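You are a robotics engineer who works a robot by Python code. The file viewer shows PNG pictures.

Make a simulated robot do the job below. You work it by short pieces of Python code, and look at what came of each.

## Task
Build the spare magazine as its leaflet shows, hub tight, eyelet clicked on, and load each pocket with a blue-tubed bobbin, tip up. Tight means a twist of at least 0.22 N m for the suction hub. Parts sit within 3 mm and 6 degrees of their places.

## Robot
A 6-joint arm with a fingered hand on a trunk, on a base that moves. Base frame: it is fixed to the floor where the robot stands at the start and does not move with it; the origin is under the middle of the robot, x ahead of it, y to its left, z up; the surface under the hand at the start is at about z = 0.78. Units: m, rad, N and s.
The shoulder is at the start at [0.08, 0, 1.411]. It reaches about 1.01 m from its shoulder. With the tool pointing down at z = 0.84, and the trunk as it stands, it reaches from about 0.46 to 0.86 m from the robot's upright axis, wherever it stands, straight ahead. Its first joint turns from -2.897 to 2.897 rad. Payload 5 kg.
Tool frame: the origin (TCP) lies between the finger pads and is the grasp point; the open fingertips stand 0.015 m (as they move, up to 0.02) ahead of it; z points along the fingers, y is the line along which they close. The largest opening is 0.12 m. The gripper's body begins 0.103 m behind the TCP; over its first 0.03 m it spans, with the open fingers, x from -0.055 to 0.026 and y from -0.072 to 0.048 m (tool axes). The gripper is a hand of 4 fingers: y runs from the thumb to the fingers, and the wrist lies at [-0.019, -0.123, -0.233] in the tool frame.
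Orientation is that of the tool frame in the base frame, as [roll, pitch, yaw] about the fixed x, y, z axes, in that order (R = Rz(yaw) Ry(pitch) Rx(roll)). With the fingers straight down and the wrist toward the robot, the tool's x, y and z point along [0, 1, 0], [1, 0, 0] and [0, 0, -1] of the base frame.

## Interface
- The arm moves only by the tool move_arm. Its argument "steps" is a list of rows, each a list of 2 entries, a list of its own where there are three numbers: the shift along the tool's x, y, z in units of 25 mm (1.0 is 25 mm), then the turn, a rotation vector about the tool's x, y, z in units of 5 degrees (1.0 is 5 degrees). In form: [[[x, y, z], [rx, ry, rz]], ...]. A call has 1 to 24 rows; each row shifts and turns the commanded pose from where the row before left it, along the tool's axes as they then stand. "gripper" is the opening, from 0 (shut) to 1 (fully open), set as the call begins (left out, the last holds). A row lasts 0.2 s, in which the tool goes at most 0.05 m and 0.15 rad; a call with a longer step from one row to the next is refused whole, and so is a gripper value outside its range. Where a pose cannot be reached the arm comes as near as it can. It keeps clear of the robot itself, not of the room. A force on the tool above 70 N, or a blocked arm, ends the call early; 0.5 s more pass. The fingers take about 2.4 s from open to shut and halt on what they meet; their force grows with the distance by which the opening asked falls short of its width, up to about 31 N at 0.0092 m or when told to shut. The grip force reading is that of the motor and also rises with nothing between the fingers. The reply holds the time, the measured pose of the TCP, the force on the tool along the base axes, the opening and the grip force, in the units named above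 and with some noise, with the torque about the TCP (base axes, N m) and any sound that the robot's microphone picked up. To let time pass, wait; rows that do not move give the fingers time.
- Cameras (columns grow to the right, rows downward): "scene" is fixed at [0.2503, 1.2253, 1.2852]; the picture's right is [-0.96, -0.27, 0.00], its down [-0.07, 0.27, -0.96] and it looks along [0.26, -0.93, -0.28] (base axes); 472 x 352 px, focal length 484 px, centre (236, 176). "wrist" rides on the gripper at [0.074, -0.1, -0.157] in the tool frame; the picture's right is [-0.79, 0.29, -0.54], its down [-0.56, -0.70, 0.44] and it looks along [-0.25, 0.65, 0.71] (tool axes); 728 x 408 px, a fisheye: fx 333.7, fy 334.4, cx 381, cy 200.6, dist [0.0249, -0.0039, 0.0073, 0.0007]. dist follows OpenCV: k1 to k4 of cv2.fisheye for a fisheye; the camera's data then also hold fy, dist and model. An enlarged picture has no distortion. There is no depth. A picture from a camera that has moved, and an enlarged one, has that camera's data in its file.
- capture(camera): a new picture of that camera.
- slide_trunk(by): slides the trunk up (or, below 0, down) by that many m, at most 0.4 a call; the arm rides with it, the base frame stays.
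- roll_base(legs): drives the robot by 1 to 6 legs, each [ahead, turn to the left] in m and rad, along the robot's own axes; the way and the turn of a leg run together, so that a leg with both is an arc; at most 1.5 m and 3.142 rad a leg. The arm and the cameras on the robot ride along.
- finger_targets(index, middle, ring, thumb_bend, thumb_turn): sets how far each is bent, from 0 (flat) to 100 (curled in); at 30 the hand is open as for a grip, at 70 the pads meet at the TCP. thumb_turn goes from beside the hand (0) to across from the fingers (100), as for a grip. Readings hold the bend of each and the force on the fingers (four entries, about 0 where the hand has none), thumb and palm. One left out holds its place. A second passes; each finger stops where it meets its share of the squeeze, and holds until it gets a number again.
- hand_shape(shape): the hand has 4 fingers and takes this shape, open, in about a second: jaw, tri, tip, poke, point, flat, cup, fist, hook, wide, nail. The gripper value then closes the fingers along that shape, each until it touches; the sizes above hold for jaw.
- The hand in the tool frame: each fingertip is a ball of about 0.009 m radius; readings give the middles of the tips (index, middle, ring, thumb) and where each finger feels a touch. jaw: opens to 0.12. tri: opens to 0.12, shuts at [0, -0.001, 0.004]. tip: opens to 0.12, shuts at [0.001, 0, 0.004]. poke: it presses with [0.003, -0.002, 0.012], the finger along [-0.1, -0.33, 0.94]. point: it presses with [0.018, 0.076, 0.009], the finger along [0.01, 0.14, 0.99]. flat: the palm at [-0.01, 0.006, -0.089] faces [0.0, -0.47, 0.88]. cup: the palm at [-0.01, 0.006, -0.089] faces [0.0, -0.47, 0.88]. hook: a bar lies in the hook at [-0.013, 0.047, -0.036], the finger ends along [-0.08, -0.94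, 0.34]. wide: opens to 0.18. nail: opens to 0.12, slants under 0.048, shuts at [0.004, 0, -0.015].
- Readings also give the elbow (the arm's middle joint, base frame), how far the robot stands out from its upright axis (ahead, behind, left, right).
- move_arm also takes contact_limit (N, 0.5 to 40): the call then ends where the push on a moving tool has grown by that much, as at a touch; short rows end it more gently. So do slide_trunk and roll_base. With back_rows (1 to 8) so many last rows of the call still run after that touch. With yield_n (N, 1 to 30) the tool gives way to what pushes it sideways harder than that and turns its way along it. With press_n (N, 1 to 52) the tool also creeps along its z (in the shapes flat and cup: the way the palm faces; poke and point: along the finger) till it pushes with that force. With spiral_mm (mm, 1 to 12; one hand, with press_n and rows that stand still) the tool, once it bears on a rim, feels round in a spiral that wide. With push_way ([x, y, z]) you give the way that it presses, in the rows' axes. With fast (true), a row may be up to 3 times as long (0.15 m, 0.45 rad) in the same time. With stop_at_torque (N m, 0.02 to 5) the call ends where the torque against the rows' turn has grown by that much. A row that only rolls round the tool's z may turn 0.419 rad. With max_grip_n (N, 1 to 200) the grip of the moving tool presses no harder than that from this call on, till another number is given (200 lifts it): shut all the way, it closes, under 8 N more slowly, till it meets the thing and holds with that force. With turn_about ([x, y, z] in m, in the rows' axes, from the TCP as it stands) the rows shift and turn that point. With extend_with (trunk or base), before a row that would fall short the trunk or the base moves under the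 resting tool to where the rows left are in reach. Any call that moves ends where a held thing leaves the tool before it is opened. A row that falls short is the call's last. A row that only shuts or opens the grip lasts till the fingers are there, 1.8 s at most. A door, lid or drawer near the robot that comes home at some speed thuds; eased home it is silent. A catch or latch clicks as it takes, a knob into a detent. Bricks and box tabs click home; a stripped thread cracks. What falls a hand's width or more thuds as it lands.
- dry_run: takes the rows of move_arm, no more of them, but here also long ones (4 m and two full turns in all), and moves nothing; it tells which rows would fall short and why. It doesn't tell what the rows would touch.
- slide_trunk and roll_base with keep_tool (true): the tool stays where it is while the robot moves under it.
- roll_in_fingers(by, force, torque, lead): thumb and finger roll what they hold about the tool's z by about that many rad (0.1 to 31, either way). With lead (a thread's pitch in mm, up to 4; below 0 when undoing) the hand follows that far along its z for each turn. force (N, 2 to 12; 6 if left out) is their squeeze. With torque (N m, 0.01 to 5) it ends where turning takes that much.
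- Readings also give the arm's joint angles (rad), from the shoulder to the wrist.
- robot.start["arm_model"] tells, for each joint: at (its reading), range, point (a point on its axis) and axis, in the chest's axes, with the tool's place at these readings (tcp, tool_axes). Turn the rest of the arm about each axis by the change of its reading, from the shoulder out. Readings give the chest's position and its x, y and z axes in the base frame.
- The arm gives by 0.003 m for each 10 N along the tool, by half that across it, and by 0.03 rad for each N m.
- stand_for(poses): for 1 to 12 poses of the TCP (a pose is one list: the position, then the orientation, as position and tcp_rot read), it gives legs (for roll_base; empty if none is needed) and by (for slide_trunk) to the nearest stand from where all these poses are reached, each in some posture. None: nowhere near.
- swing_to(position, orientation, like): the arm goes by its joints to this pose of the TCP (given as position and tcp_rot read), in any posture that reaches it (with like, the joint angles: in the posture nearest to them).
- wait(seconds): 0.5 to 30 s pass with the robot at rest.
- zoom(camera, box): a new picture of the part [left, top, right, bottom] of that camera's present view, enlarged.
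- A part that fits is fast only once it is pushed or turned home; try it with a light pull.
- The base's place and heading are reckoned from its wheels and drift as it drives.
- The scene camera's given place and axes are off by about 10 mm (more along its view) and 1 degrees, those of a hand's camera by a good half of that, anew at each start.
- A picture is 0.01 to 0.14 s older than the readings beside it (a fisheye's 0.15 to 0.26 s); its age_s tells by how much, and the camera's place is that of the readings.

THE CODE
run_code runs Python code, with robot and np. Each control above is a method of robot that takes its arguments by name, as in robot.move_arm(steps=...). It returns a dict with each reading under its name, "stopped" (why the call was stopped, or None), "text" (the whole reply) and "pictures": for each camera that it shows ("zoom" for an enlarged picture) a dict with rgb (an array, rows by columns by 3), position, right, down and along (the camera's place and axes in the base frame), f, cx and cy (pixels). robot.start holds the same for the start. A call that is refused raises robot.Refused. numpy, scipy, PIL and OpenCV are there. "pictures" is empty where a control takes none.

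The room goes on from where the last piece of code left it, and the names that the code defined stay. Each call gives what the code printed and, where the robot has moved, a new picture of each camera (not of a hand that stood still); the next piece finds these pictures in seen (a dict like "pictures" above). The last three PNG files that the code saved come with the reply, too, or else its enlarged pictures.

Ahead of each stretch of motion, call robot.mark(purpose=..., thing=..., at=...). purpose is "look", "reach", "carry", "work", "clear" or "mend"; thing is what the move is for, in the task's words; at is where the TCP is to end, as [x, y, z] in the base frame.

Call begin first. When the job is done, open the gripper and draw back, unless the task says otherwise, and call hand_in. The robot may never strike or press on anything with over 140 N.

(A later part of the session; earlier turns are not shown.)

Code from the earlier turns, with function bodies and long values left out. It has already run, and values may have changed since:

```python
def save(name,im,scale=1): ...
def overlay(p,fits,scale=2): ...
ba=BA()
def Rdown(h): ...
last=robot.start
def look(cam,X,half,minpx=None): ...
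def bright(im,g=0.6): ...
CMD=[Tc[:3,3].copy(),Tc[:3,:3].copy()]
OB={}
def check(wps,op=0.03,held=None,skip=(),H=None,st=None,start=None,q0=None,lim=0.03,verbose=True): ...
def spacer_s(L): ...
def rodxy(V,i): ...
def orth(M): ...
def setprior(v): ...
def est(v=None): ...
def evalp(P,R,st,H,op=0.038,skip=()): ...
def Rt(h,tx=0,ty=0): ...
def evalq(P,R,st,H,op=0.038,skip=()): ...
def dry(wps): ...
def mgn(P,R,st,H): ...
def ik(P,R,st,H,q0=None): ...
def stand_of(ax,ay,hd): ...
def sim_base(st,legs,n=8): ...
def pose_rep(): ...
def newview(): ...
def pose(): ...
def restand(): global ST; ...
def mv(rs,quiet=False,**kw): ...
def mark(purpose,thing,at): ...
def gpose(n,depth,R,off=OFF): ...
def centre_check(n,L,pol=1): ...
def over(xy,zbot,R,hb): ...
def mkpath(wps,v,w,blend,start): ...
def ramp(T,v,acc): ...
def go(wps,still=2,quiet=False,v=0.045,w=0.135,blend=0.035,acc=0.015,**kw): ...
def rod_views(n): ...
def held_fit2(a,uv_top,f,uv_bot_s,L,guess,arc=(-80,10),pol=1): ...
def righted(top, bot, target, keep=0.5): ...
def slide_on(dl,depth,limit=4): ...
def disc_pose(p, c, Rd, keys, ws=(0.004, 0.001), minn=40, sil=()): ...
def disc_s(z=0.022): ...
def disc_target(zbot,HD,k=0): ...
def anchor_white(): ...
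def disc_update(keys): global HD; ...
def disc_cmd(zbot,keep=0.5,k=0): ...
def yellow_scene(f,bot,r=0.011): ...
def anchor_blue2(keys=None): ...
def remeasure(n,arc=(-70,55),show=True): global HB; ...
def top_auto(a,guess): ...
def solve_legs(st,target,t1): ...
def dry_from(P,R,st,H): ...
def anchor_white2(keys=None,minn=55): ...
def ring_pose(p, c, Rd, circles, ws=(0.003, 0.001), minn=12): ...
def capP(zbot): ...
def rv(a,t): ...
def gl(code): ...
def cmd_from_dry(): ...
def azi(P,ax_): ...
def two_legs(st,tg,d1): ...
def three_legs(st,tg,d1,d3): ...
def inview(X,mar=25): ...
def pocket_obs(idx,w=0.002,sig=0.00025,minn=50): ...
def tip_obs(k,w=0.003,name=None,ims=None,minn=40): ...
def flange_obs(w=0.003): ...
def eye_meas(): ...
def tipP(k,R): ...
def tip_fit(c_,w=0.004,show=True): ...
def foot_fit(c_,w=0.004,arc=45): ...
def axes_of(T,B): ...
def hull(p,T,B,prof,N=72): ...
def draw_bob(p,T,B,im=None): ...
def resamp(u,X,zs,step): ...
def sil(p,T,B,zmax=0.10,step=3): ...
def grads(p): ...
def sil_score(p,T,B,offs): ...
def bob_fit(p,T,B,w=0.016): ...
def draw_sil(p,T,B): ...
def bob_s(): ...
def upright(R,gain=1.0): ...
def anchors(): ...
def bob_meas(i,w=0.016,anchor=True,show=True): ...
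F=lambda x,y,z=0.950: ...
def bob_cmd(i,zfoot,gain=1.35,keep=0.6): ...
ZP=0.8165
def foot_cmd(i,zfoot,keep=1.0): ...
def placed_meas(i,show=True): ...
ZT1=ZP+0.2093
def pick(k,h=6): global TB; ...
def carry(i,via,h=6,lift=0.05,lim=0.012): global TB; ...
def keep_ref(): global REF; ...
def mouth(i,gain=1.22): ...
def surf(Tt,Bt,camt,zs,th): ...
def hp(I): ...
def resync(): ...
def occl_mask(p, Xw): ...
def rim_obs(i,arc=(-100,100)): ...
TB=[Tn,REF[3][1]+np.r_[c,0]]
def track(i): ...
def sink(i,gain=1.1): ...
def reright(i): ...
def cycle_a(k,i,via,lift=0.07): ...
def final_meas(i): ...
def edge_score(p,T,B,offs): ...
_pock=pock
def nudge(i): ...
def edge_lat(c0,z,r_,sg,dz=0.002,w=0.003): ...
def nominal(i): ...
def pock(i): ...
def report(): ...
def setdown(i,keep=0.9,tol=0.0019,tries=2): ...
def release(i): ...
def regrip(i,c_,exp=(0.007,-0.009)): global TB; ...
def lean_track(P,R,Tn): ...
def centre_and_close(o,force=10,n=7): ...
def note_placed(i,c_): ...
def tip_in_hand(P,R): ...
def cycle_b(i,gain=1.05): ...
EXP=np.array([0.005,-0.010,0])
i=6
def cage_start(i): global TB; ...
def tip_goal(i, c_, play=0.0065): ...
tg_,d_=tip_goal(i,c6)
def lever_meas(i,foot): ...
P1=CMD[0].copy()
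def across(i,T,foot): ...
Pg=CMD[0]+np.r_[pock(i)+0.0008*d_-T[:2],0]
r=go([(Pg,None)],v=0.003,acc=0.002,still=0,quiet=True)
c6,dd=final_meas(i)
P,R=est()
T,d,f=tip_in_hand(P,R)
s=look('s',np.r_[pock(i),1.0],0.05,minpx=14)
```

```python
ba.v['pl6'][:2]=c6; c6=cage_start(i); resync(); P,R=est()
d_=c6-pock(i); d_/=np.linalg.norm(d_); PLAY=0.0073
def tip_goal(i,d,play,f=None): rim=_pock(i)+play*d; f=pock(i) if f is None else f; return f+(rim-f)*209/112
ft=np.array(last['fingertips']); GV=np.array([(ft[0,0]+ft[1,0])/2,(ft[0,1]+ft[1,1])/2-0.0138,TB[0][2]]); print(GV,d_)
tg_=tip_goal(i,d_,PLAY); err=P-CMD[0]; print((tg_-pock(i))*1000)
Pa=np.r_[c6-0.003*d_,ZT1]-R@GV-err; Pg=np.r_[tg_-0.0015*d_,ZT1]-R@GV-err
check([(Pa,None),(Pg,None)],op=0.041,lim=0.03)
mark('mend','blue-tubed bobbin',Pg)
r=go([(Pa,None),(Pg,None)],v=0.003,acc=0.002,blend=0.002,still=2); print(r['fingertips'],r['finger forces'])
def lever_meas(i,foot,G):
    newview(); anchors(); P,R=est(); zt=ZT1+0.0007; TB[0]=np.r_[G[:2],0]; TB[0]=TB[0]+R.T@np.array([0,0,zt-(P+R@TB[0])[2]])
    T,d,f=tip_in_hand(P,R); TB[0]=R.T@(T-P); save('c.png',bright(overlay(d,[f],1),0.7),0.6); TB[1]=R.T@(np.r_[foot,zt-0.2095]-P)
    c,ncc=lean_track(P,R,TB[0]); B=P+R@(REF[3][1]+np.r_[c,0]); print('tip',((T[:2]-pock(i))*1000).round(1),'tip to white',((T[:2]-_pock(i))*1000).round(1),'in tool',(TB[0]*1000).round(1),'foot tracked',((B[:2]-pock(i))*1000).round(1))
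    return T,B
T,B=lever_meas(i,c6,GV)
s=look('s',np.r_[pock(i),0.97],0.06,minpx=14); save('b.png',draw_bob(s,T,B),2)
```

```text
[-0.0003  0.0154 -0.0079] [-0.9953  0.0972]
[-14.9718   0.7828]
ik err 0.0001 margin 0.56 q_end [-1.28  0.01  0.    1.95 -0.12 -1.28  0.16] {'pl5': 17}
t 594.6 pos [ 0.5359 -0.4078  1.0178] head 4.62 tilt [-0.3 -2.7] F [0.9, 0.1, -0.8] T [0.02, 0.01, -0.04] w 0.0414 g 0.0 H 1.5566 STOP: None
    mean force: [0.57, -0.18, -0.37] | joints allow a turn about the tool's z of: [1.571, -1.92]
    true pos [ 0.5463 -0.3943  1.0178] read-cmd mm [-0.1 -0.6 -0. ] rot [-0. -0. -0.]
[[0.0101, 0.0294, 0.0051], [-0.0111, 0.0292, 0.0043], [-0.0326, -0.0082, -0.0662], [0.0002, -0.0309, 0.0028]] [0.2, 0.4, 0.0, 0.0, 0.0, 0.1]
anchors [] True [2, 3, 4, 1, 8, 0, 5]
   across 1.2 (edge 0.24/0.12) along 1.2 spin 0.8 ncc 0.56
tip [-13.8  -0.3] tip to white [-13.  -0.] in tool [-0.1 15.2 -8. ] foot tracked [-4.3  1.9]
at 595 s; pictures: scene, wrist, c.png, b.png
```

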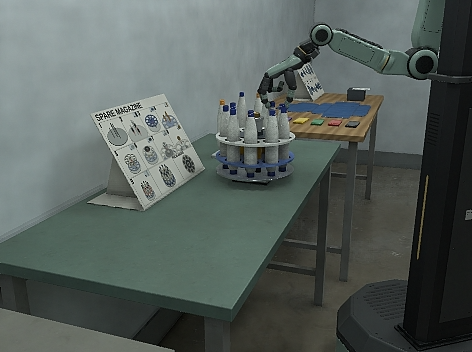

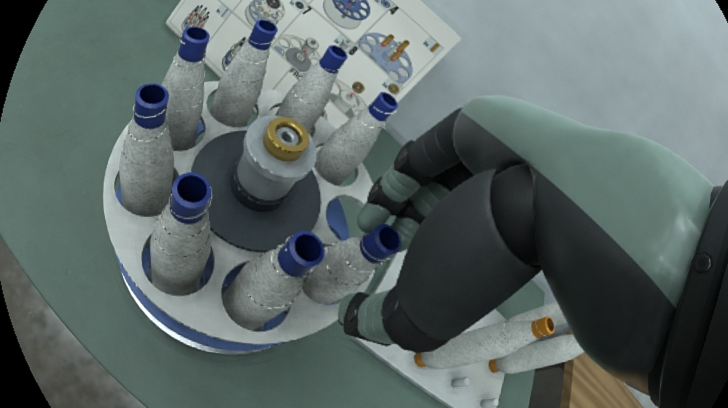

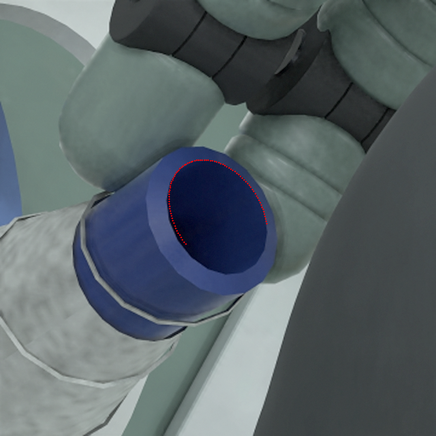

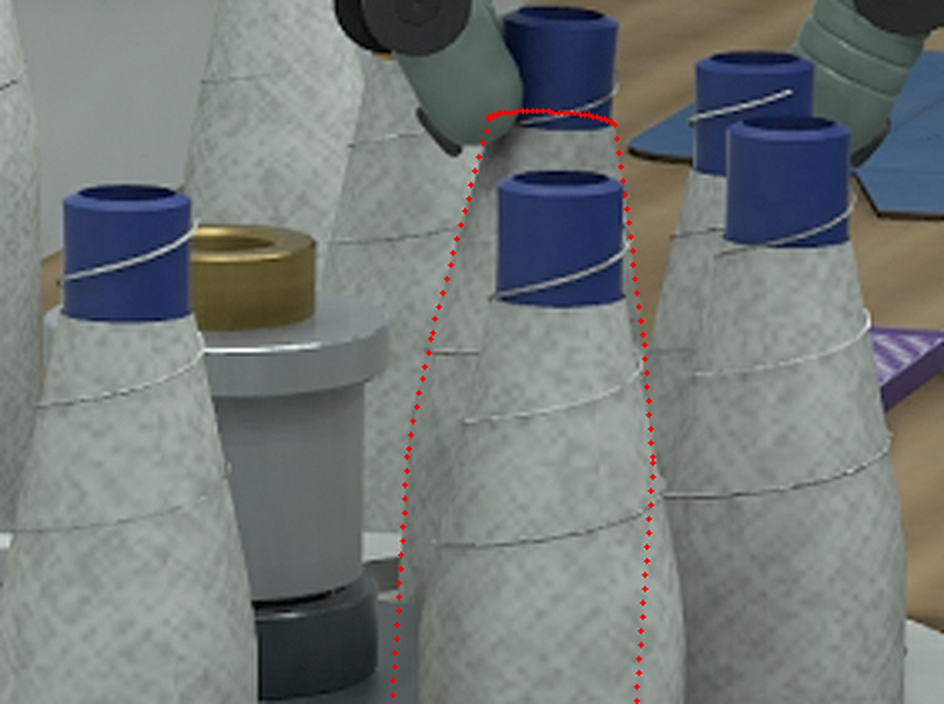

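```python
import inspect
print(report())
mark('work','blue-tubed bobbin',CMD[0]+np.r_[0.002*d_,0])
r=go([(CMD[0]+np.r_[0.002*d_,0],None)],v=0.0015)
T,B=lever_meas(6,c6,GV)
print(r['mean force'] if 'mean force' in r else r.keys())
```

```text
0 to white pocket [ 2.9 -0.3] to nominal [ 2.4 -1.3] 2.7 z 1.0257
1 to white pocket [-0.2  0.6] to nominal [-0.5 -0.2] 0.5 z 1.0258
2 to white pocket [1.  1.9] to nominal [0.9 1.5] 1.7 z 1.0258
3 to white pocket [-1.7  0.4] to nominal [-2.   0.2] 2.0 z 1.0258
4 to white pocket [0.4 0.3] to nominal [-0.2  0.3] 0.3 z 1.0258
5 to white pocket [0.  0.2] to nominal [-0.8  0.1] 0.8 z 1.0258
8 to white pocket [1.3 1.7] to nominal [0.6 0.8] 1.0 z 1.0258
None
t 595.5 pos [ 0.5347 -0.4074  1.0186] head 4.62 tilt [-0.3 -2.7] F [0.6, 0.0, -0.3] T [-0.03, 0.02, 0.01] w 0.0414 g 0.0 H 1.5566 STOP: None
    mean force: [0.7, 0.27, 0.61] | touch: [[0.0069, 0.023, 0.0051], [-0.0044, 0.0238, 0.0058], -, -] | joints allow a turn about the tool's z of: [1.571, -1.92]
    true pos [ 0.5451 -0.3939  1.0186] read-cmd mm [ 0.7 -0.4  0.8] rot [ 0.   -0.   -0.01]
anchors [] True [2, 3, 4, 1, 8, 0, 5]
   across 1.6 (edge 0.22/0.12) along 0.7 spin 2.2 ncc 0.54
tip [-14.7  -0. ] tip to white [-14.    0.3] in tool [-0.4 15.6 -7.9] foot tracked [-3.8  2.1]
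[0.7, 0.27, 0.61]
at 596 s; pictures: scene, wrist, c.png
```

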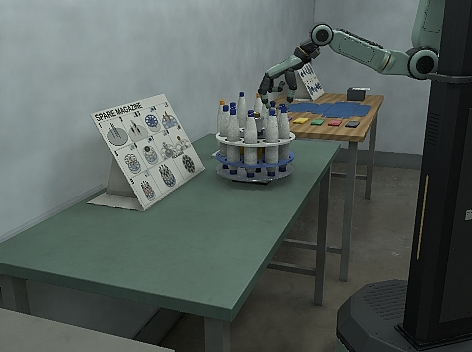

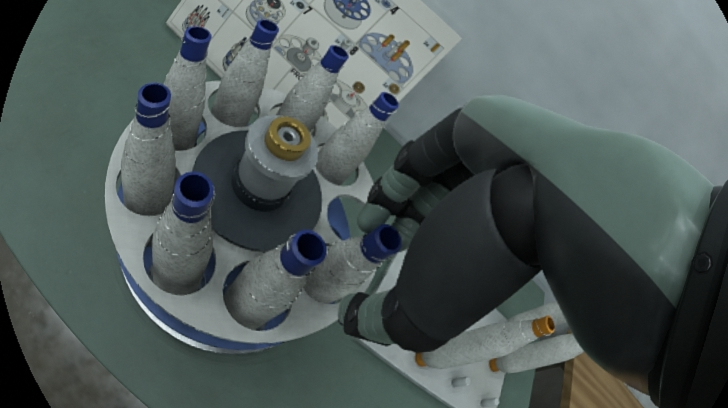

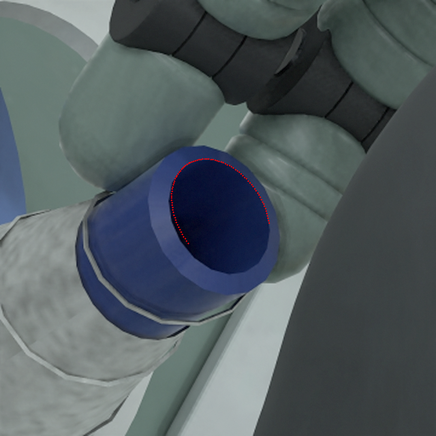

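```python
z=robot.zoom(camera='scene',box=[205,85,305,190])
save('s.png',bright(z['pictures']['zoom']['rgb'],0.7),1.5)
z=robot.zoom(camera='wrist',box=[270,190,430,340])
save('w.png',bright(z['pictures']['zoom']['rgb'],0.7),1.3)
```

```text
at 596 s; pictures: s.png, w.png
```

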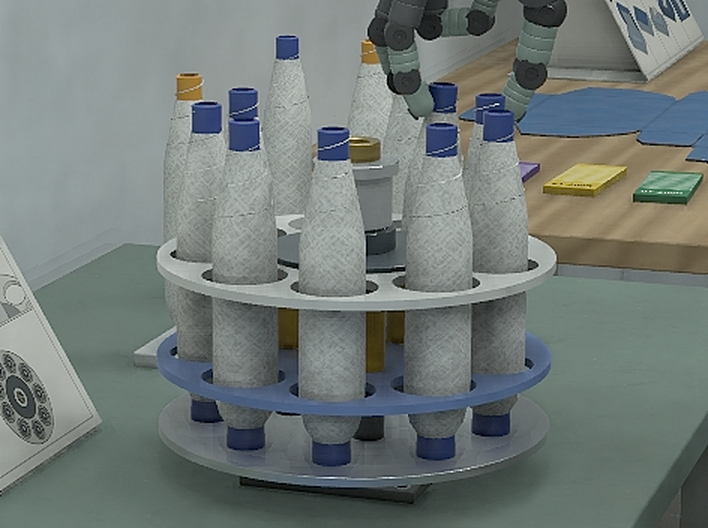

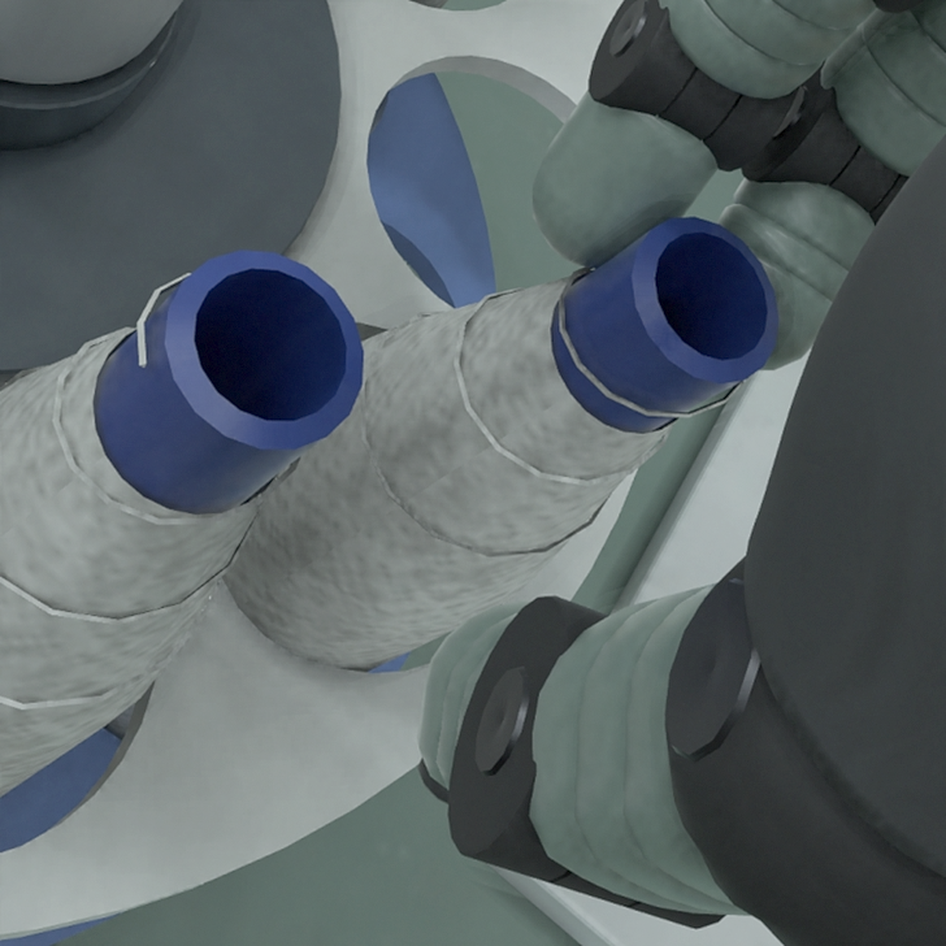

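```python
mark('clear','blue-tubed bobbin',CMD[0]-np.r_[0.030*d_,0])
r=go([(CMD[0]-np.r_[0.030*d_,0],None)],v=0.003,acc=0.001)
c6,dd=final_meas(6)
save('ov.png',draw_bob(dd,np.r_[c6,ZP+0.21],np.r_[c6,ZP]))
print((c6-nominal(6))*1000)
```

```text
t 598.6 pos [ 0.5647 -0.411   1.0176] head 4.62 tilt [-0.3 -2.7] F [0.0, 0.1, 0.4] T [0.01, 0.0, 0.02] w 0.0418 g 0.1 H 1.5566 STOP: None
    mean force: [-0.43, -0.15, 0.19] | joints allow a turn about the tool's z of: [1.571, -2.094]
    true pos [ 0.5752 -0.3968  1.0176] read-cmd mm [ 0.9 -0.4 -0.2] rot [-0.   -0.   -0.01]
anchors [6, 7] True [2, 3, 4, 1, 8, 0, 5]
off [-1.2  0.2] 9.67 56 rim [-0.9 -0.2] 39
[-1.4236  0.129 ]
at 599 s; pictures: scene, wrist, ov.png
```

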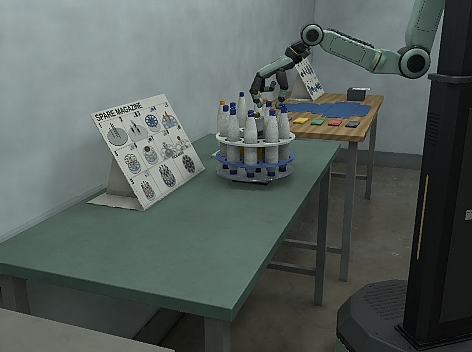

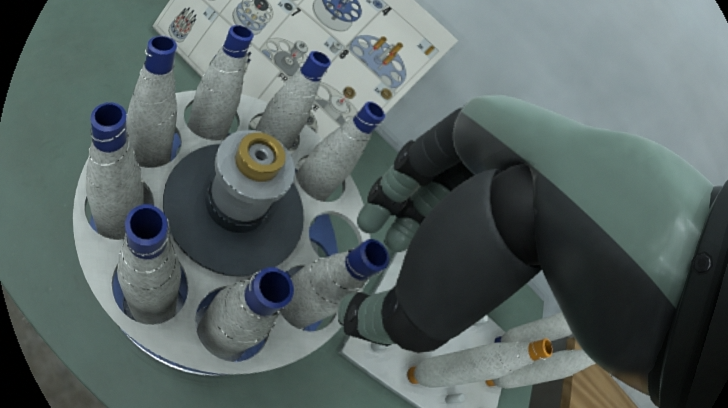

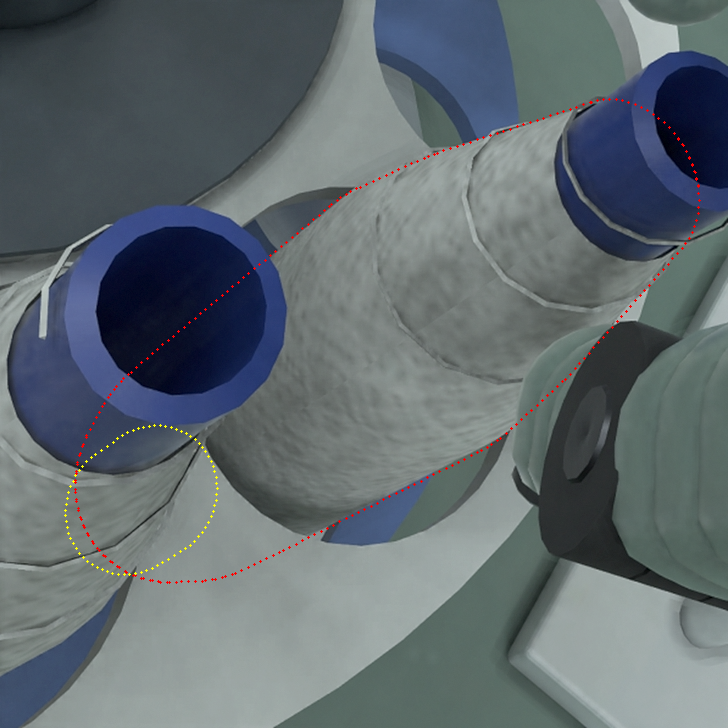

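```python
note_placed(6,c6); tip_obs(None,name='pl6')
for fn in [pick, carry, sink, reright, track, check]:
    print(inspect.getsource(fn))
print(OB.keys()); print(pock(7), nominal(7))
```

```text
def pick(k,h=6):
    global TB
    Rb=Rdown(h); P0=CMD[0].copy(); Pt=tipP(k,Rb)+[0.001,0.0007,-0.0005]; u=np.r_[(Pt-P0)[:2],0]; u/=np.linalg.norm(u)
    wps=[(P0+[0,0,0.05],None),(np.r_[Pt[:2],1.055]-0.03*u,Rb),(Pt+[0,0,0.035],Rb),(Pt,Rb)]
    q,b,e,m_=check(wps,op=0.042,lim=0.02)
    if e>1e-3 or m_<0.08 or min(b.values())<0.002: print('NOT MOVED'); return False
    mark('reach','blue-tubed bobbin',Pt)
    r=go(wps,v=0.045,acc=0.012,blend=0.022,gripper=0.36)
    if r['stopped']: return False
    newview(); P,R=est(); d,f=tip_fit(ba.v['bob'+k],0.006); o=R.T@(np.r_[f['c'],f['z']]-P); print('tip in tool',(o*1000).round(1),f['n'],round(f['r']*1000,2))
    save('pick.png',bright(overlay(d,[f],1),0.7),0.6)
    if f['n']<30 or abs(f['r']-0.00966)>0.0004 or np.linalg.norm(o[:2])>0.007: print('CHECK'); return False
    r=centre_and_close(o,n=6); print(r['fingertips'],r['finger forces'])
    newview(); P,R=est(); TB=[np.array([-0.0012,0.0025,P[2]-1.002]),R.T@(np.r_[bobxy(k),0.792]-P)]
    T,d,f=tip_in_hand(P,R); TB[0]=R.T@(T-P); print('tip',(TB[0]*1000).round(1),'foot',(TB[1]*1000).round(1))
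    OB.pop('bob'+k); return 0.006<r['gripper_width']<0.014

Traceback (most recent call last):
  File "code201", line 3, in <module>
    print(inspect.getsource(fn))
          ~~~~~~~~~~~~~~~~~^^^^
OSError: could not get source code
at 599 s; pictures: 1451_zoom.png
```

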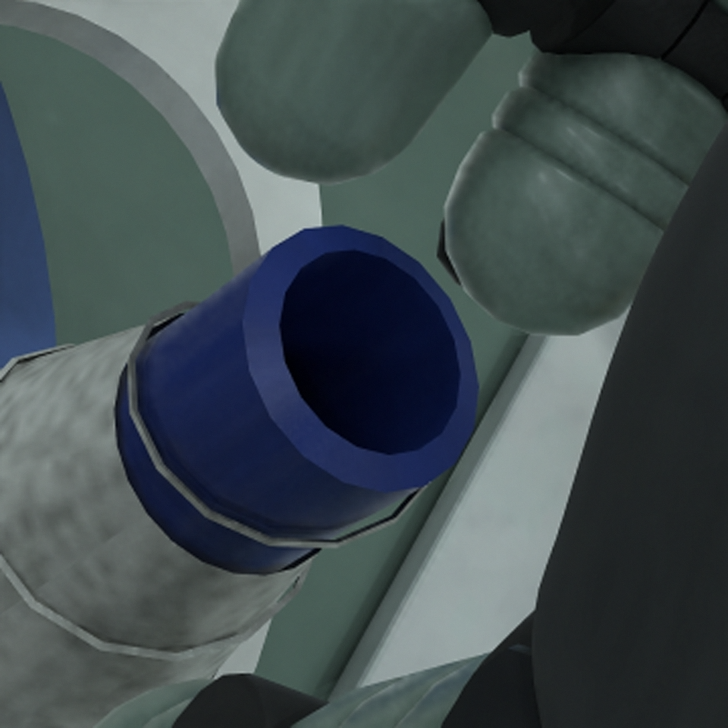

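```python
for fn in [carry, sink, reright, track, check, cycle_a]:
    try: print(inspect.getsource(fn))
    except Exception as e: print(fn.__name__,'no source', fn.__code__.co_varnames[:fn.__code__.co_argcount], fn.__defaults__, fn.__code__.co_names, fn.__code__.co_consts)
print(list(OB.keys())); print(pock(7), nominal(7))
for k in ['30','31','00','12']: print(k, ba.v.get('bob'+k))
print(EXP)
```

```text
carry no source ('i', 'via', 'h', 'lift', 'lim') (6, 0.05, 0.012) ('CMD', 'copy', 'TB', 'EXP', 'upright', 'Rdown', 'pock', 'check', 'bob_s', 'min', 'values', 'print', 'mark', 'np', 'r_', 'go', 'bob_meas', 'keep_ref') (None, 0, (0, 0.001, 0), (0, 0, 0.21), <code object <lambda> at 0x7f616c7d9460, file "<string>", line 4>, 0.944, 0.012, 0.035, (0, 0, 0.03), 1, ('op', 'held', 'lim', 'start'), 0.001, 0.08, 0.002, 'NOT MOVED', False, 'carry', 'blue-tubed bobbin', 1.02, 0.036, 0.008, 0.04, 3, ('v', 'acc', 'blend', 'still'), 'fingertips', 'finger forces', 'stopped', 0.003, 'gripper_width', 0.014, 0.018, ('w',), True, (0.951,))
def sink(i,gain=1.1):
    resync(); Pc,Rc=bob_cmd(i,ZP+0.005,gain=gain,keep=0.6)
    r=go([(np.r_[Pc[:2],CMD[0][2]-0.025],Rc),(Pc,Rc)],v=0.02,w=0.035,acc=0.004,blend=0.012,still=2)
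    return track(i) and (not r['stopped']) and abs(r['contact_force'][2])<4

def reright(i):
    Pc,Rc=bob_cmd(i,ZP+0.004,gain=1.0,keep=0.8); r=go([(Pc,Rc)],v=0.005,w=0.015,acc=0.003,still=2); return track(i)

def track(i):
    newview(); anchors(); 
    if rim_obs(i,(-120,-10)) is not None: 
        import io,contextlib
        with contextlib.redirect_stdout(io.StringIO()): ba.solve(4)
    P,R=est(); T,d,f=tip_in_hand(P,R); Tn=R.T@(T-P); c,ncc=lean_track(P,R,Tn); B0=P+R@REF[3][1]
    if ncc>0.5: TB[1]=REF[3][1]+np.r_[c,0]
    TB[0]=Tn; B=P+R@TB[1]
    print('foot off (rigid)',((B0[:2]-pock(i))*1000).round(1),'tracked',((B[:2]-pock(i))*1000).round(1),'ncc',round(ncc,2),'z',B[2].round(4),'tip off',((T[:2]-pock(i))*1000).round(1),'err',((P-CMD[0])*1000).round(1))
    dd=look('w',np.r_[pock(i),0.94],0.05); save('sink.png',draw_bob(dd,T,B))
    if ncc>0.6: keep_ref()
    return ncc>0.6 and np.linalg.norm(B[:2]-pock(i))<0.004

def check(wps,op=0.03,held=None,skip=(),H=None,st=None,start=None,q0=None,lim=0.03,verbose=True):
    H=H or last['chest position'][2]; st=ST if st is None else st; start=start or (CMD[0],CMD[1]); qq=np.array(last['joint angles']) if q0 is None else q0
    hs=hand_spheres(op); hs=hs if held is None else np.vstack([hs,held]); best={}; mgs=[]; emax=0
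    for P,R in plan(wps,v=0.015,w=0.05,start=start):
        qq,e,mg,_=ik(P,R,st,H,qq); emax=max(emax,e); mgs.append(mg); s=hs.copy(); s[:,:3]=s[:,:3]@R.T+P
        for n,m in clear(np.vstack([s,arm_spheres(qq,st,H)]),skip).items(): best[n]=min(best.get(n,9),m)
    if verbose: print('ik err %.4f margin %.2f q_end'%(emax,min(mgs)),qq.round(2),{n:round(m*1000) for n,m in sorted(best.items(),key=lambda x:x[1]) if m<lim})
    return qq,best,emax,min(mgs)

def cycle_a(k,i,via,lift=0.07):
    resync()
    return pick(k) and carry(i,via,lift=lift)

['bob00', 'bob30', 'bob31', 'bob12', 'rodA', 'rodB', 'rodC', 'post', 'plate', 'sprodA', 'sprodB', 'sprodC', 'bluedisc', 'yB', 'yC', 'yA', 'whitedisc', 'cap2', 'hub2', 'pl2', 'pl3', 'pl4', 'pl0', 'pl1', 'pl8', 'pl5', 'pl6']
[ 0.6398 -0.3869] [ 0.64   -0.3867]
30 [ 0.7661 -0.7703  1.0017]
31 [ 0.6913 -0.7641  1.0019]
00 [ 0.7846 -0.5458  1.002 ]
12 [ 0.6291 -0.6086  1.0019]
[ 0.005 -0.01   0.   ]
at 599 s; pictures: none, as the robot has not moved
```

```python
EXP=np.array([0.004,-0.010,0]); i=7; CUR=i
via=[(0.765,-0.69,0.89),(0.712,-0.61,0.93),(0.69,-0.52,0.948),(0.655,-0.44)]
ok=cycle_a('30',i,via); print(ok)
```

```text
ik err 0.0000 margin 0.60 q_end [-0.57  0.79  0.    0.69  0.39 -0.94 -0.69] {'bob30': 6, 'pl6': 8, 'bob31': 17}
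t 602.1 pos [ 0.7483 -0.7863  0.9943] head 4.94 tilt [-0.12  0.08] F [0.7, 0.1, 0.2] T [-0.03, -0.02, -0.01] w 0.0433 g 0.2 H 1.5566 STOP: None
    mean force: [-0.1, 0.02, 0.13] | joints allow a turn about the tool's z of: [1.396, -0.175]
    true pos [ 0.7676 -0.7677  0.9943] read-cmd mm [ 1.   1.5 -0.2] rot [-0.12  0.08  0.28]
tip in tool [-2.6 -0.1 -7.3] 66 9.78
t 604.2 pos [ 0.7475 -0.7889  0.9944] head 4.94 tilt [-0.12  0.08] F [-0.6, -0.8, 1.8] T [0.02, -0.01, 0.01] w 0.0092 g 5.7 H 1.5566 STOP: None
    mean force: [-0.16, -0.01, 0.24] | touch: [[0.0072, 0.006, 0.0058], [-0.0058, 0.0058, 0.013], -, [-0.0005, -0.0115, 0.004]] | joints allow a turn about the tool's z of: [1.396, -0.175]
    true pos [ 0.7668 -0.7703  0.9944] read-cmd mm [0.7 1.  0.1] rot [-0.12  0.08  0.28]
[[0.012, 0.0114, 0.0053], [-0.0124, 0.0082, 0.0042], [-0.0328, -0.0084, -0.0684], [-0.0003, -0.019, 0.0029]] [3.9, 2.3, 0.0, 0.1, 5.6, 0.0]
tip [-0.5 -0.6 -8. ] foot [  1.   -0.7 202. ]
ik err 0.0000 margin 0.44 q_end [-1.25  0.35  0.    1.91 -0.1  -1.57  0.09] {'whitedisc': 12, 'bob31': 22, 'pl6': 25, 'pl8': 25, 'cap2': 28}
t 608.7 pos [ 0.63   -0.4029  1.1485] head 4.65 tilt [-0.91 -2.92] F [-0.1, 0.0, -1.1] T [-0.05, -0.01, 0.01] w 0.0076 g 10.2 H 1.5566 STOP: None
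    mean force: [0.01, -0.19, -1.13] | touch: [[0.0069, 0.0046, 0.0052], [-0.0063, 0.0037, 0.0098], -, [-0.0001, -0.0109, 0.004]] | joints allow a turn about the tool's z of: [1.222, -1.745]
    true pos [ 0.6403 -0.3871  1.1485] read-cmd mm [ 0.5 -0.6  2.1] rot [-0.07  0.15 -0.03]
[[0.0113, 0.0093, 0.0053], [-0.0108, 0.009, 0.0049], [-0.033, -0.0049, -0.0779], [-0.0003, -0.019, 0.0029]] [6.9, 4.3, 0.1, 0.0, 8.3, 0.0]
anchors [] True [2, 3, 4, 1, 8, 0, 6]
foot off mm [-4.4  8.1] z 0.9449 tip off [-1.1  0.1] q [0.258 0.187 0.082] in tool [ 0.7 -2.  -8.1] [ 13.  -15.  201.1] err [ 1.4 -0.8  0.4]
True
at 609 s; pictures: scene, wrist, pick.png, ov.png
```

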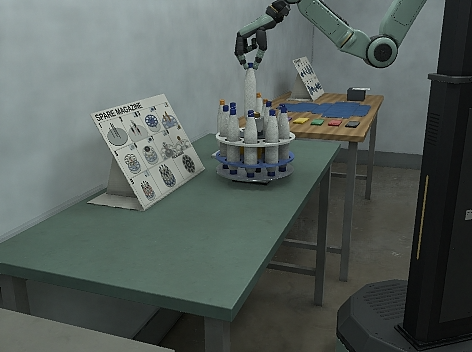

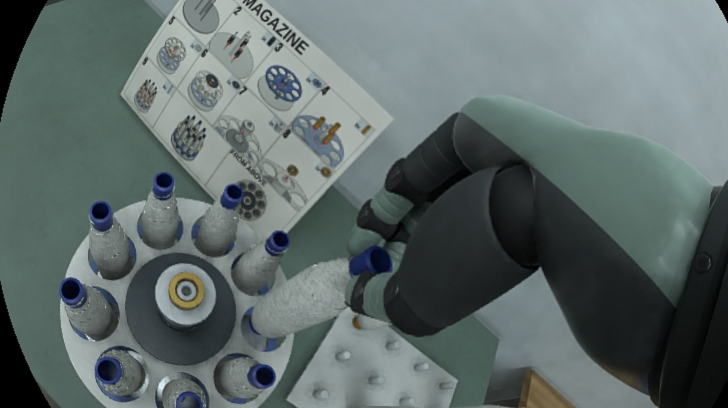

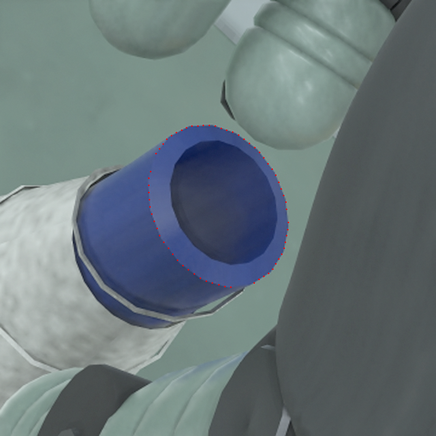

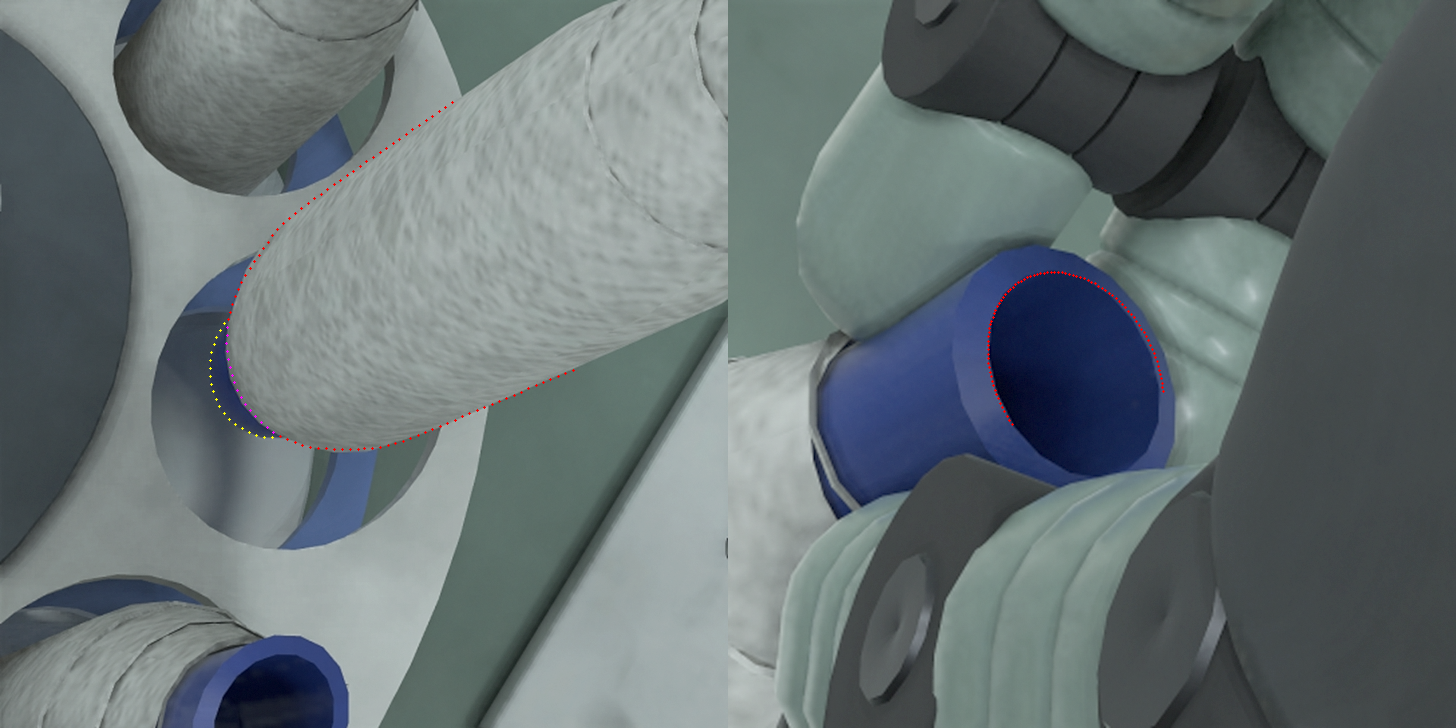

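```python
ok=sink(7,1.0); print(ok)
```

```text
t 611.4 pos [ 0.6316 -0.4029  1.0226] head 4.74 tilt [-2.97 -3.78] F [0.1, -0.8, -1.4] T [0.0, -0.01, 0.01] w 0.0076 g 9.5 H 1.5566 STOP: None
    mean force: [0.13, 0.17, -1.36] | touch: [[0.0067, 0.0043, 0.0053], [-0.0063, 0.0037, 0.0087], -, [0.0002, -0.0116, 0.0038]] | joints allow a turn about the tool's z of: [2.443, -2.443]
    true pos [ 0.6419 -0.3871  1.0226] read-cmd mm [-0.4  0.3 -0.6] rot [ 0.06  0.15 -0.07]
anchors [] True [2, 4, 1, 8, 0, 6]
   across 0.6 (edge 0.26/0.11) along 0.4 spin -0.2 ncc 0.85
foot off (rigid) [-0.3  0.8] tracked [-0.4  1.5] ncc 0.85 z 0.8207 tip off [-0.3  0.3] err [-0.2 -0.1 -0.3]
True
at 611 s; pictures: scene, wrist, sink.png
```

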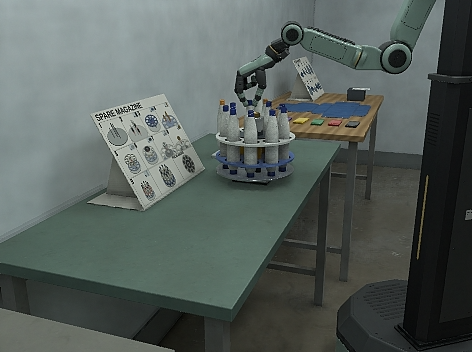

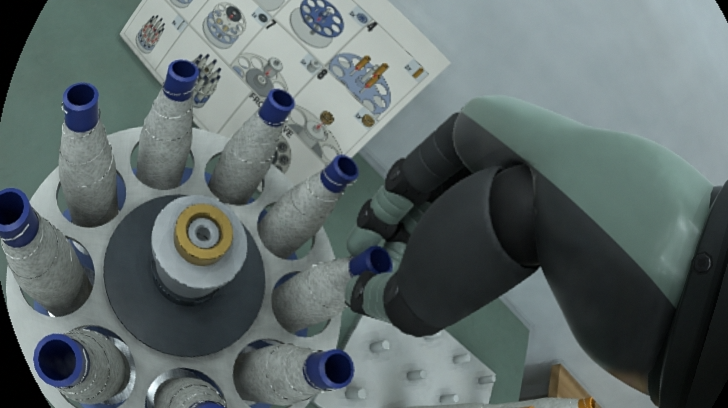

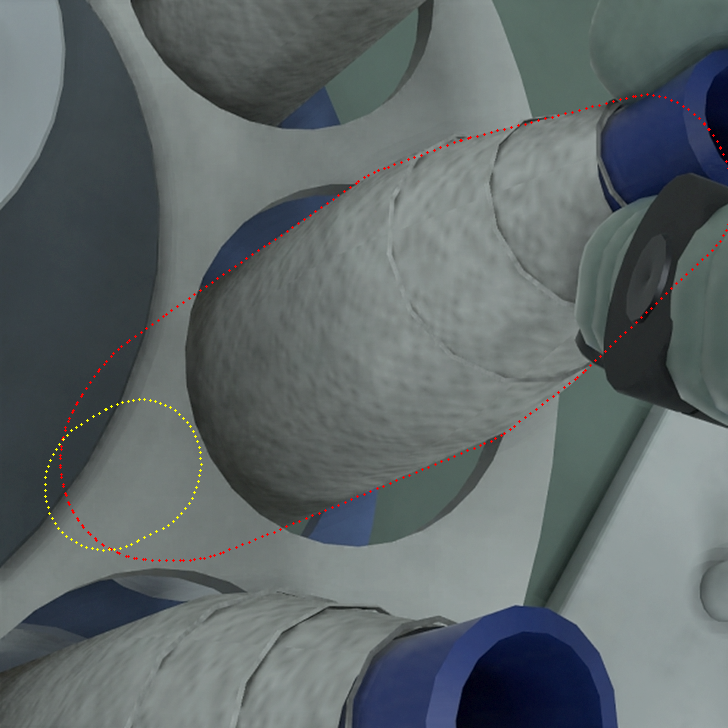

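```python
print(setdown(7))
```

```text
t 613.3 pos [ 0.6328 -0.404   1.0186] head 4.74 tilt [-2.97 -3.78] F [-0.2, -0.5, 1.0] T [0.0, -0.02, -0.03] w 0.0075 g 9.5 H 1.5565 STOP: stopped in row 6: the force on the tool changed by as much as was asked; the commanded pose now lies on the row's line, as far along as the tool got
    touch: [[0.0072, 0.0049, 0.0055], [-0.0052, 0.0045, 0.0096], -, [-0.0004, -0.0115, 0.0039]] | joints allow a turn about the tool's z of: [2.269, -2.443] | stopped in row 6: the force on the tool changed by as much as was asked; the commanded pose now lies on the row's line, as far along as the tool got
    true pos [ 0.6431 -0.3882  1.0186] read-cmd mm [0. 0. 0.] rot [0. 0. 0.]
STOPPED stopped in row 6: the force on the tool changed by as much as was asked; the commanded pose now lies on the row's line, as far along as the tool got
anchors [] True [2, 4, 1, 8, 0, 6]
   across 0.0 (edge 0.27/0.11) along 0.3 spin 0.2 ncc 0.82
foot off (rigid) [1.2 0.2] tracked [0.9 0.4] ncc 0.82 z 0.8164 tip off [ 1.1 -1. ] err [ 0.4 -0.6 -0.1]
anchors [7] True [2, 4, 1, 8, 0, 6]
off [0.3 0.7] 9.69 55 rim [-0.8 -0.7] 46
True
at 615 s; pictures: scene, wrist, sink.png, ov.png
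```

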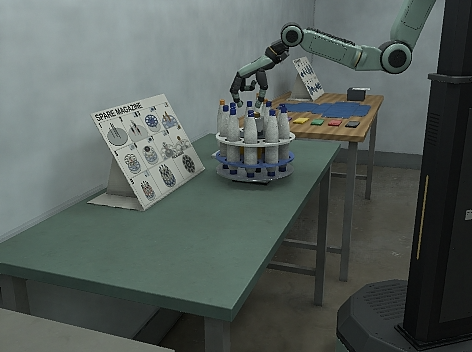

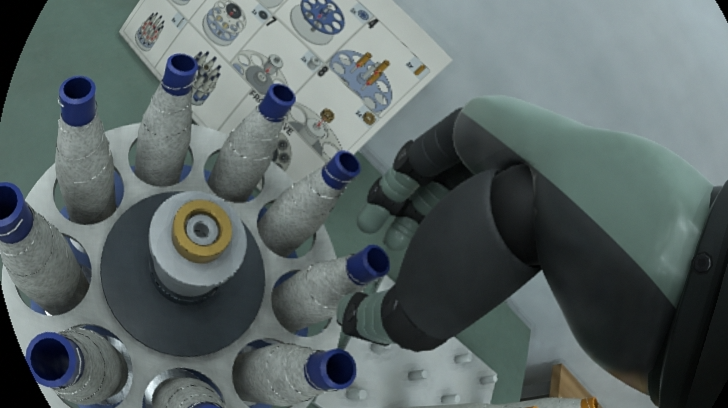

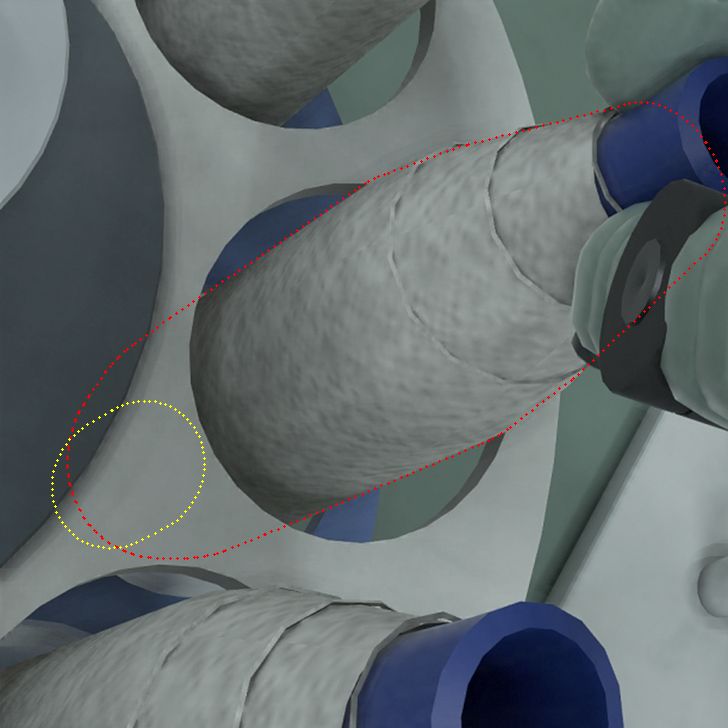

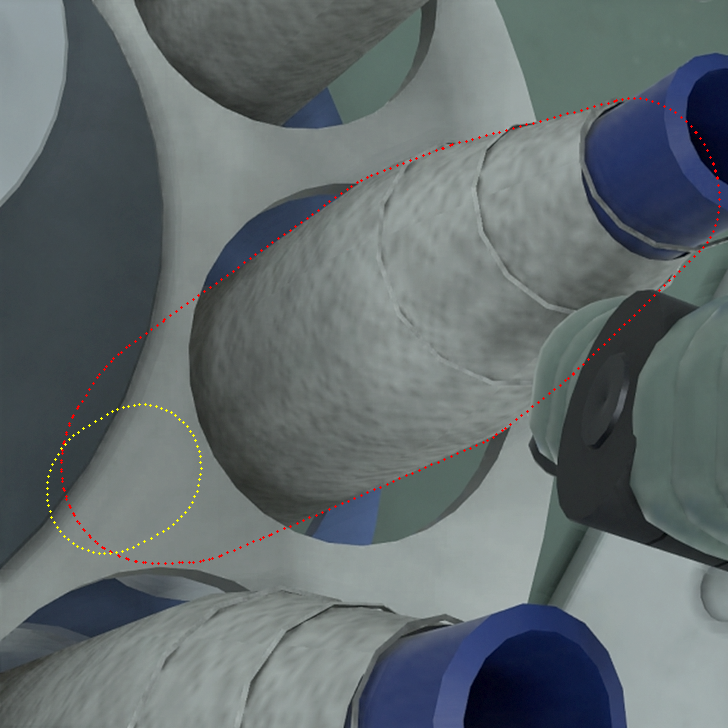

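```python
import io,contextlib
with contextlib.redirect_stdout(io.StringIO()): ba.solve(6)
report()
for j in range(9): print(j, pock(j), _pock(j), nominal(j))
print([ (k,np.round(v,4)) for k,v in ba.v.items() if not k.startswith('v')][:80])
```

```text
0 to white pocket [ 2.9 -0.3] to nominal [ 2.4 -1.2] 2.7 z 1.0258
1 to white pocket [-0.3  0.6] to nominal [-0.5 -0.2] 0.5 z 1.0258
2 to white pocket [1. 2.] to nominal [0.8 1.5] 1.7 z 1.0258
3 to white pocket [-1.8  0.4] to nominal [-2.   0.2] 2.1 z 1.0258
4 to white pocket [0.4 0.3] to nominal [-0.2  0.3] 0.3 z 1.0258
5 to white pocket [0.1 0.2] to nominal [-0.8  0.1] 0.8 z 1.0258
6 to white pocket [-0.3  0.5] to nominal [-1.3  0.1] 1.3 z 1.0258
7 to white pocket [1.1 1.2] to nominal [0.1 0.5] 0.5 z 1.0258
8 to white pocket [1.4 1.7] to nominal [0.6 0.8] 1.0 z 1.0258
0 [ 0.6905 -0.2772] [ 0.6901 -0.2779] [ 0.6906 -0.277 ]
1 [ 0.6535 -0.2247] [ 0.6533 -0.2253] [ 0.6536 -0.2245]
2 [ 0.5914 -0.2082] [ 0.5913 -0.2086] [ 0.5914 -0.2081]
3 [ 0.5332 -0.2355] [ 0.533  -0.2357] [ 0.5333 -0.2355]
4 [ 0.5062 -0.2939] [ 0.5058 -0.2939] [ 0.5063 -0.2938]
5 [ 0.523  -0.3559] [ 0.5223 -0.356 ] [ 0.5232 -0.3559]
6 [ 0.5757 -0.3926] [ 0.575  -0.3929] [ 0.576  -0.3925]
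7 [ 0.6397 -0.3869] [ 0.639  -0.3874] [ 0.64   -0.3867]
8 [ 0.6851 -0.3413] [ 0.6845 -0.342 ] [ 0.6853 -0.3411]
[('dS', array([ 0.002 ,  0.0016,  0.0135, -0.0267,  0.0055,  0.0052])), ('dW', array([0.0058, 0.004 , 0.001 , 0.005 , 0.0014, 0.0007])), ('white', array([ 0.8251,  0.2652, -0.0036])), ('blue', array([ 0.5825, -0.0199, -0.0829])), ('zd', array([0.7866])), ('disc', array([0.044 , 0.0049, 0.094 , 0.0273])), ('white_boss', array([0.825 , 0.2651, 0.808 ])), ('blue_boss', array([ 0.5832, -0.0181,  0.8073])), ('hub_top', array([0.5401, 0.285 , 0.8316])), ('blk1', array([0.6043, 0.218 , 0.8204])), ('blk2', array([0.7533, 0.0564, 0.8202])), ('yel1', array([ 0.7497, -0.0656,  0.8404])), ('rodA', array([ 0.6431, -0.3057,  0.9279])), ('rodB', array([ 0.5804, -0.2623,  0.9279])), ('rodC', array([ 0.5741, -0.3382,  0.9279])), ('post', array([ 0.5992, -0.3021,  0.9664])), ('bob00', array([ 0.7846, -0.5458,  1.002 ])), ('bob10', array([ 0.7782, -0.6205,  1.0019])), ('bob20', array([ 0.7723, -0.6956,  1.0018])), ('bob30', array([ 0.7661, -0.7703,  1.0017])), ('bob01', array([ 0.7099, -0.5394,  1.002 ])), ('bob11', array([ 0.7038, -0.6143,  1.0019])), ('bob21', array([ 0.6976, -0.6894,  1.0019])), ('bob31', array([ 0.6913, -0.7641,  1.0019])), ('yel2', array([ 0.9172, -0.5846,  0.8405])), ('yel3', array([ 0.8698, -0.5995,  0.8405])), ('blk3', array([ 0.8883, -0.6934,  0.8202])), ('zt', array([0.7809])), ('rsp', array([0.0109])), ('mag', array([ 0.5992, -0.3021, -0.0835])), ('zr', array([0.9279])), ('zpl', array([0.8153])), ('bob02', array([ 0.6352, -0.533 ,  1.0021])), ('bob12', array([ 0.629 , -0.6086,  1.0019])), ('bob22', array([ 0.623 , -0.683 ,  1.0018])), ('bob32', array([ 0.6168, -0.7578,  1.0018])), ('zb', array([1.0019])), ('lfc', array([ 0.7926, -0.348 ,  0.784 ])), ('st1',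 array([ 0.0061, -0.002 ,  0.0116])), ('blue2', array([ 0.5994, -0.3023, -0.086 ])), ('zd2', array([0.8629])), ('st2', array([0.0002, 0.0091, 0.0158])), ('white2', array([ 0.5986, -0.3012, -0.0796])), ('zd3', array([0.9286])), ('white3', array([ 0.5994, -0.3022, -0.0882])), ('flange', array([ 0.5999, -0.3017,  0.99  ])), ('rtip', array([0.0097])), ('st3', array([0.001 , 0.0009, 0.0235])), ('pl2', array([ 0.5923, -0.2066,  1.0258])), ('pl3', array([ 0.5312, -0.2352,  1.0258])), ('pl4', array([ 0.5061, -0.2936,  1.0258])), ('pl0', array([ 0.693 , -0.2782,  1.0258])), ('pl1', array([ 0.6531, -0.2246,  1.0258])), ('pl8', array([ 0.6859, -0.3402,  1.0258])), ('pl5', array([ 0.5224, -0.3558,  1.0258])), ('pl6', array([ 0.5746, -0.3925,  1.0258])), ('pl7', array([ 0.6401, -0.3862,  1.0258]))]
at 615 s; pictures: none, as the robot has not moved
```

```python
resync()
th=np.array(last['fingertips'][3]); print(last['fingertips'])
i=0; CUR=0; c0=ba.v['pl0'][:2].copy()
goal=tip_goal(0,np.array([0.96,-0.28]),0.0077); d0=(goal-c0)/np.linalg.norm(goal-c0); print('goal',(goal-pock(0))*1000,'travel',np.linalg.norm(goal-c0)*1000,d0)
Rb=Rdown(-6)
def tcp_for(tipxy,gap): 
    return np.r_[tipxy-(0.0184+gap)*d0,ZT1-0.0095]-Rb@th
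Pa=tcp_for(c0,0.009); Pb=tcp_for(c0,0.005); P0=CMD[0].copy(); print(Pa,Pb)
wps=[(P0+[0,0,0.05],None),(np.r_[Pa[:2],1.066],Rb),(Pa+[0,0,0.018],Rb),(Pb,Rb)]
q,b,e,m_=check(wps,op=0.042,lim=0.03)
check([(tcp_for(goal,-0.002),Rb)],op=0.042,start=(Pb,Rb),q0=q,skip=('pl0',))
```

```text
[[0.0111, 0.0296, 0.0043], [-0.0106, 0.0294, 0.0049], [-0.0328, -0.0077, -0.066], [0.0, -0.0311, 0.0028]]
goal [13.1268 -5.3327] travel 11.465455971128558 [ 0.926  -0.3776]
[ 0.6986 -0.2712  1.0191] [ 0.7023 -0.2727  1.0191]
ik err 0.0001 margin 0.65 q_end [-1.45  0.52  0.    1.25 -0.34 -1.22  0.57] {'pl0': 0, 'pl7': 7, 'pl6': 12, 'pl8': 15, 'pl1': 25}
ik err 0.0001 margin 0.80 q_end [-1.42  0.55  0.    1.19 -0.33 -1.19  0.56] {'pl1': 28}
at 615 s; pictures: scene, wrist
```

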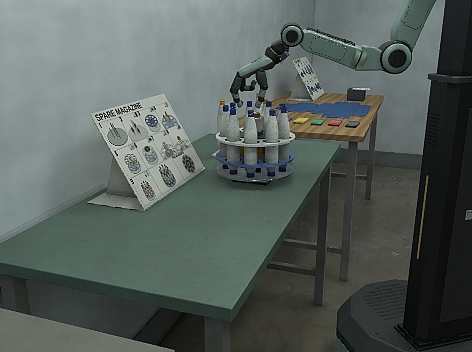

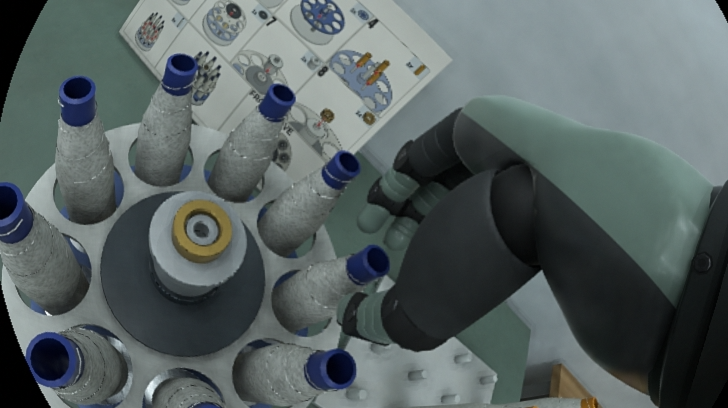

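```python
Pa=tcp_for(c0,0.011); Pb=tcp_for(c0,0.008)
wps=[(P0+[0,0,0.05],None),(np.r_[Pa[:2],1.066],Rb),(Pa+[0,0,0.018],Rb),(Pb,Rb)]
q,b,e,m_=check(wps,op=0.042,lim=0.03)
if min(b.values())>0.002:
    mark('mend','blue-tubed bobbin',Pb)
    r=go(wps,v=0.03,acc=0.008,blend=0.018)
    c0n,dd=final_meas(0); save('ov.png',draw_bob(dd,np.r_[c0n,ZP+0.21],np.r_[c0n,ZP]))
    print('to nominal',(c0n-nominal(0))*1000,'to white',(c0n-_pock(0))*1000, r['fingertips'])
```

```text
ik err 0.0001 margin 0.65 q_end [-1.45  0.51  0.    1.26 -0.34 -1.22  0.57] {'pl0': 3, 'pl7': 7, 'pl6': 12, 'pl8': 15, 'pl1': 23}
t 618.1 pos [ 0.6942 -0.2874  1.019 ] head -7.21 tilt [-0.15  0.17] F [-0.1, -0.3, 0.3] T [-0.01, -0.01, -0.03] w 0.041 g 0.2 H 1.5566 STOP: None
    mean force: [0.22, -0.17, -0.1] | joints allow a turn about the tool's z of: [1.047, -1.745]
    true pos [ 0.7018 -0.2702  1.019 ] read-cmd mm [ 2.3  1.4 -0.1] rot [-0.16  0.17  0.14]
anchors [] False [1, 8]
off [ 2.6 -1. ] 9.69 32 rim [-0.3 -0.7] 38
to nominal [ 2.463  -1.2409] to white [ 2.9403 -0.3051] [[0.0111, 0.0296, 0.0043], [-0.0106, 0.0294, 0.0049], [-0.0328, -0.0077, -0.066], [0.0, -0.0311, 0.0028]]
at 618 s; pictures: scene, wrist, ov.png
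```

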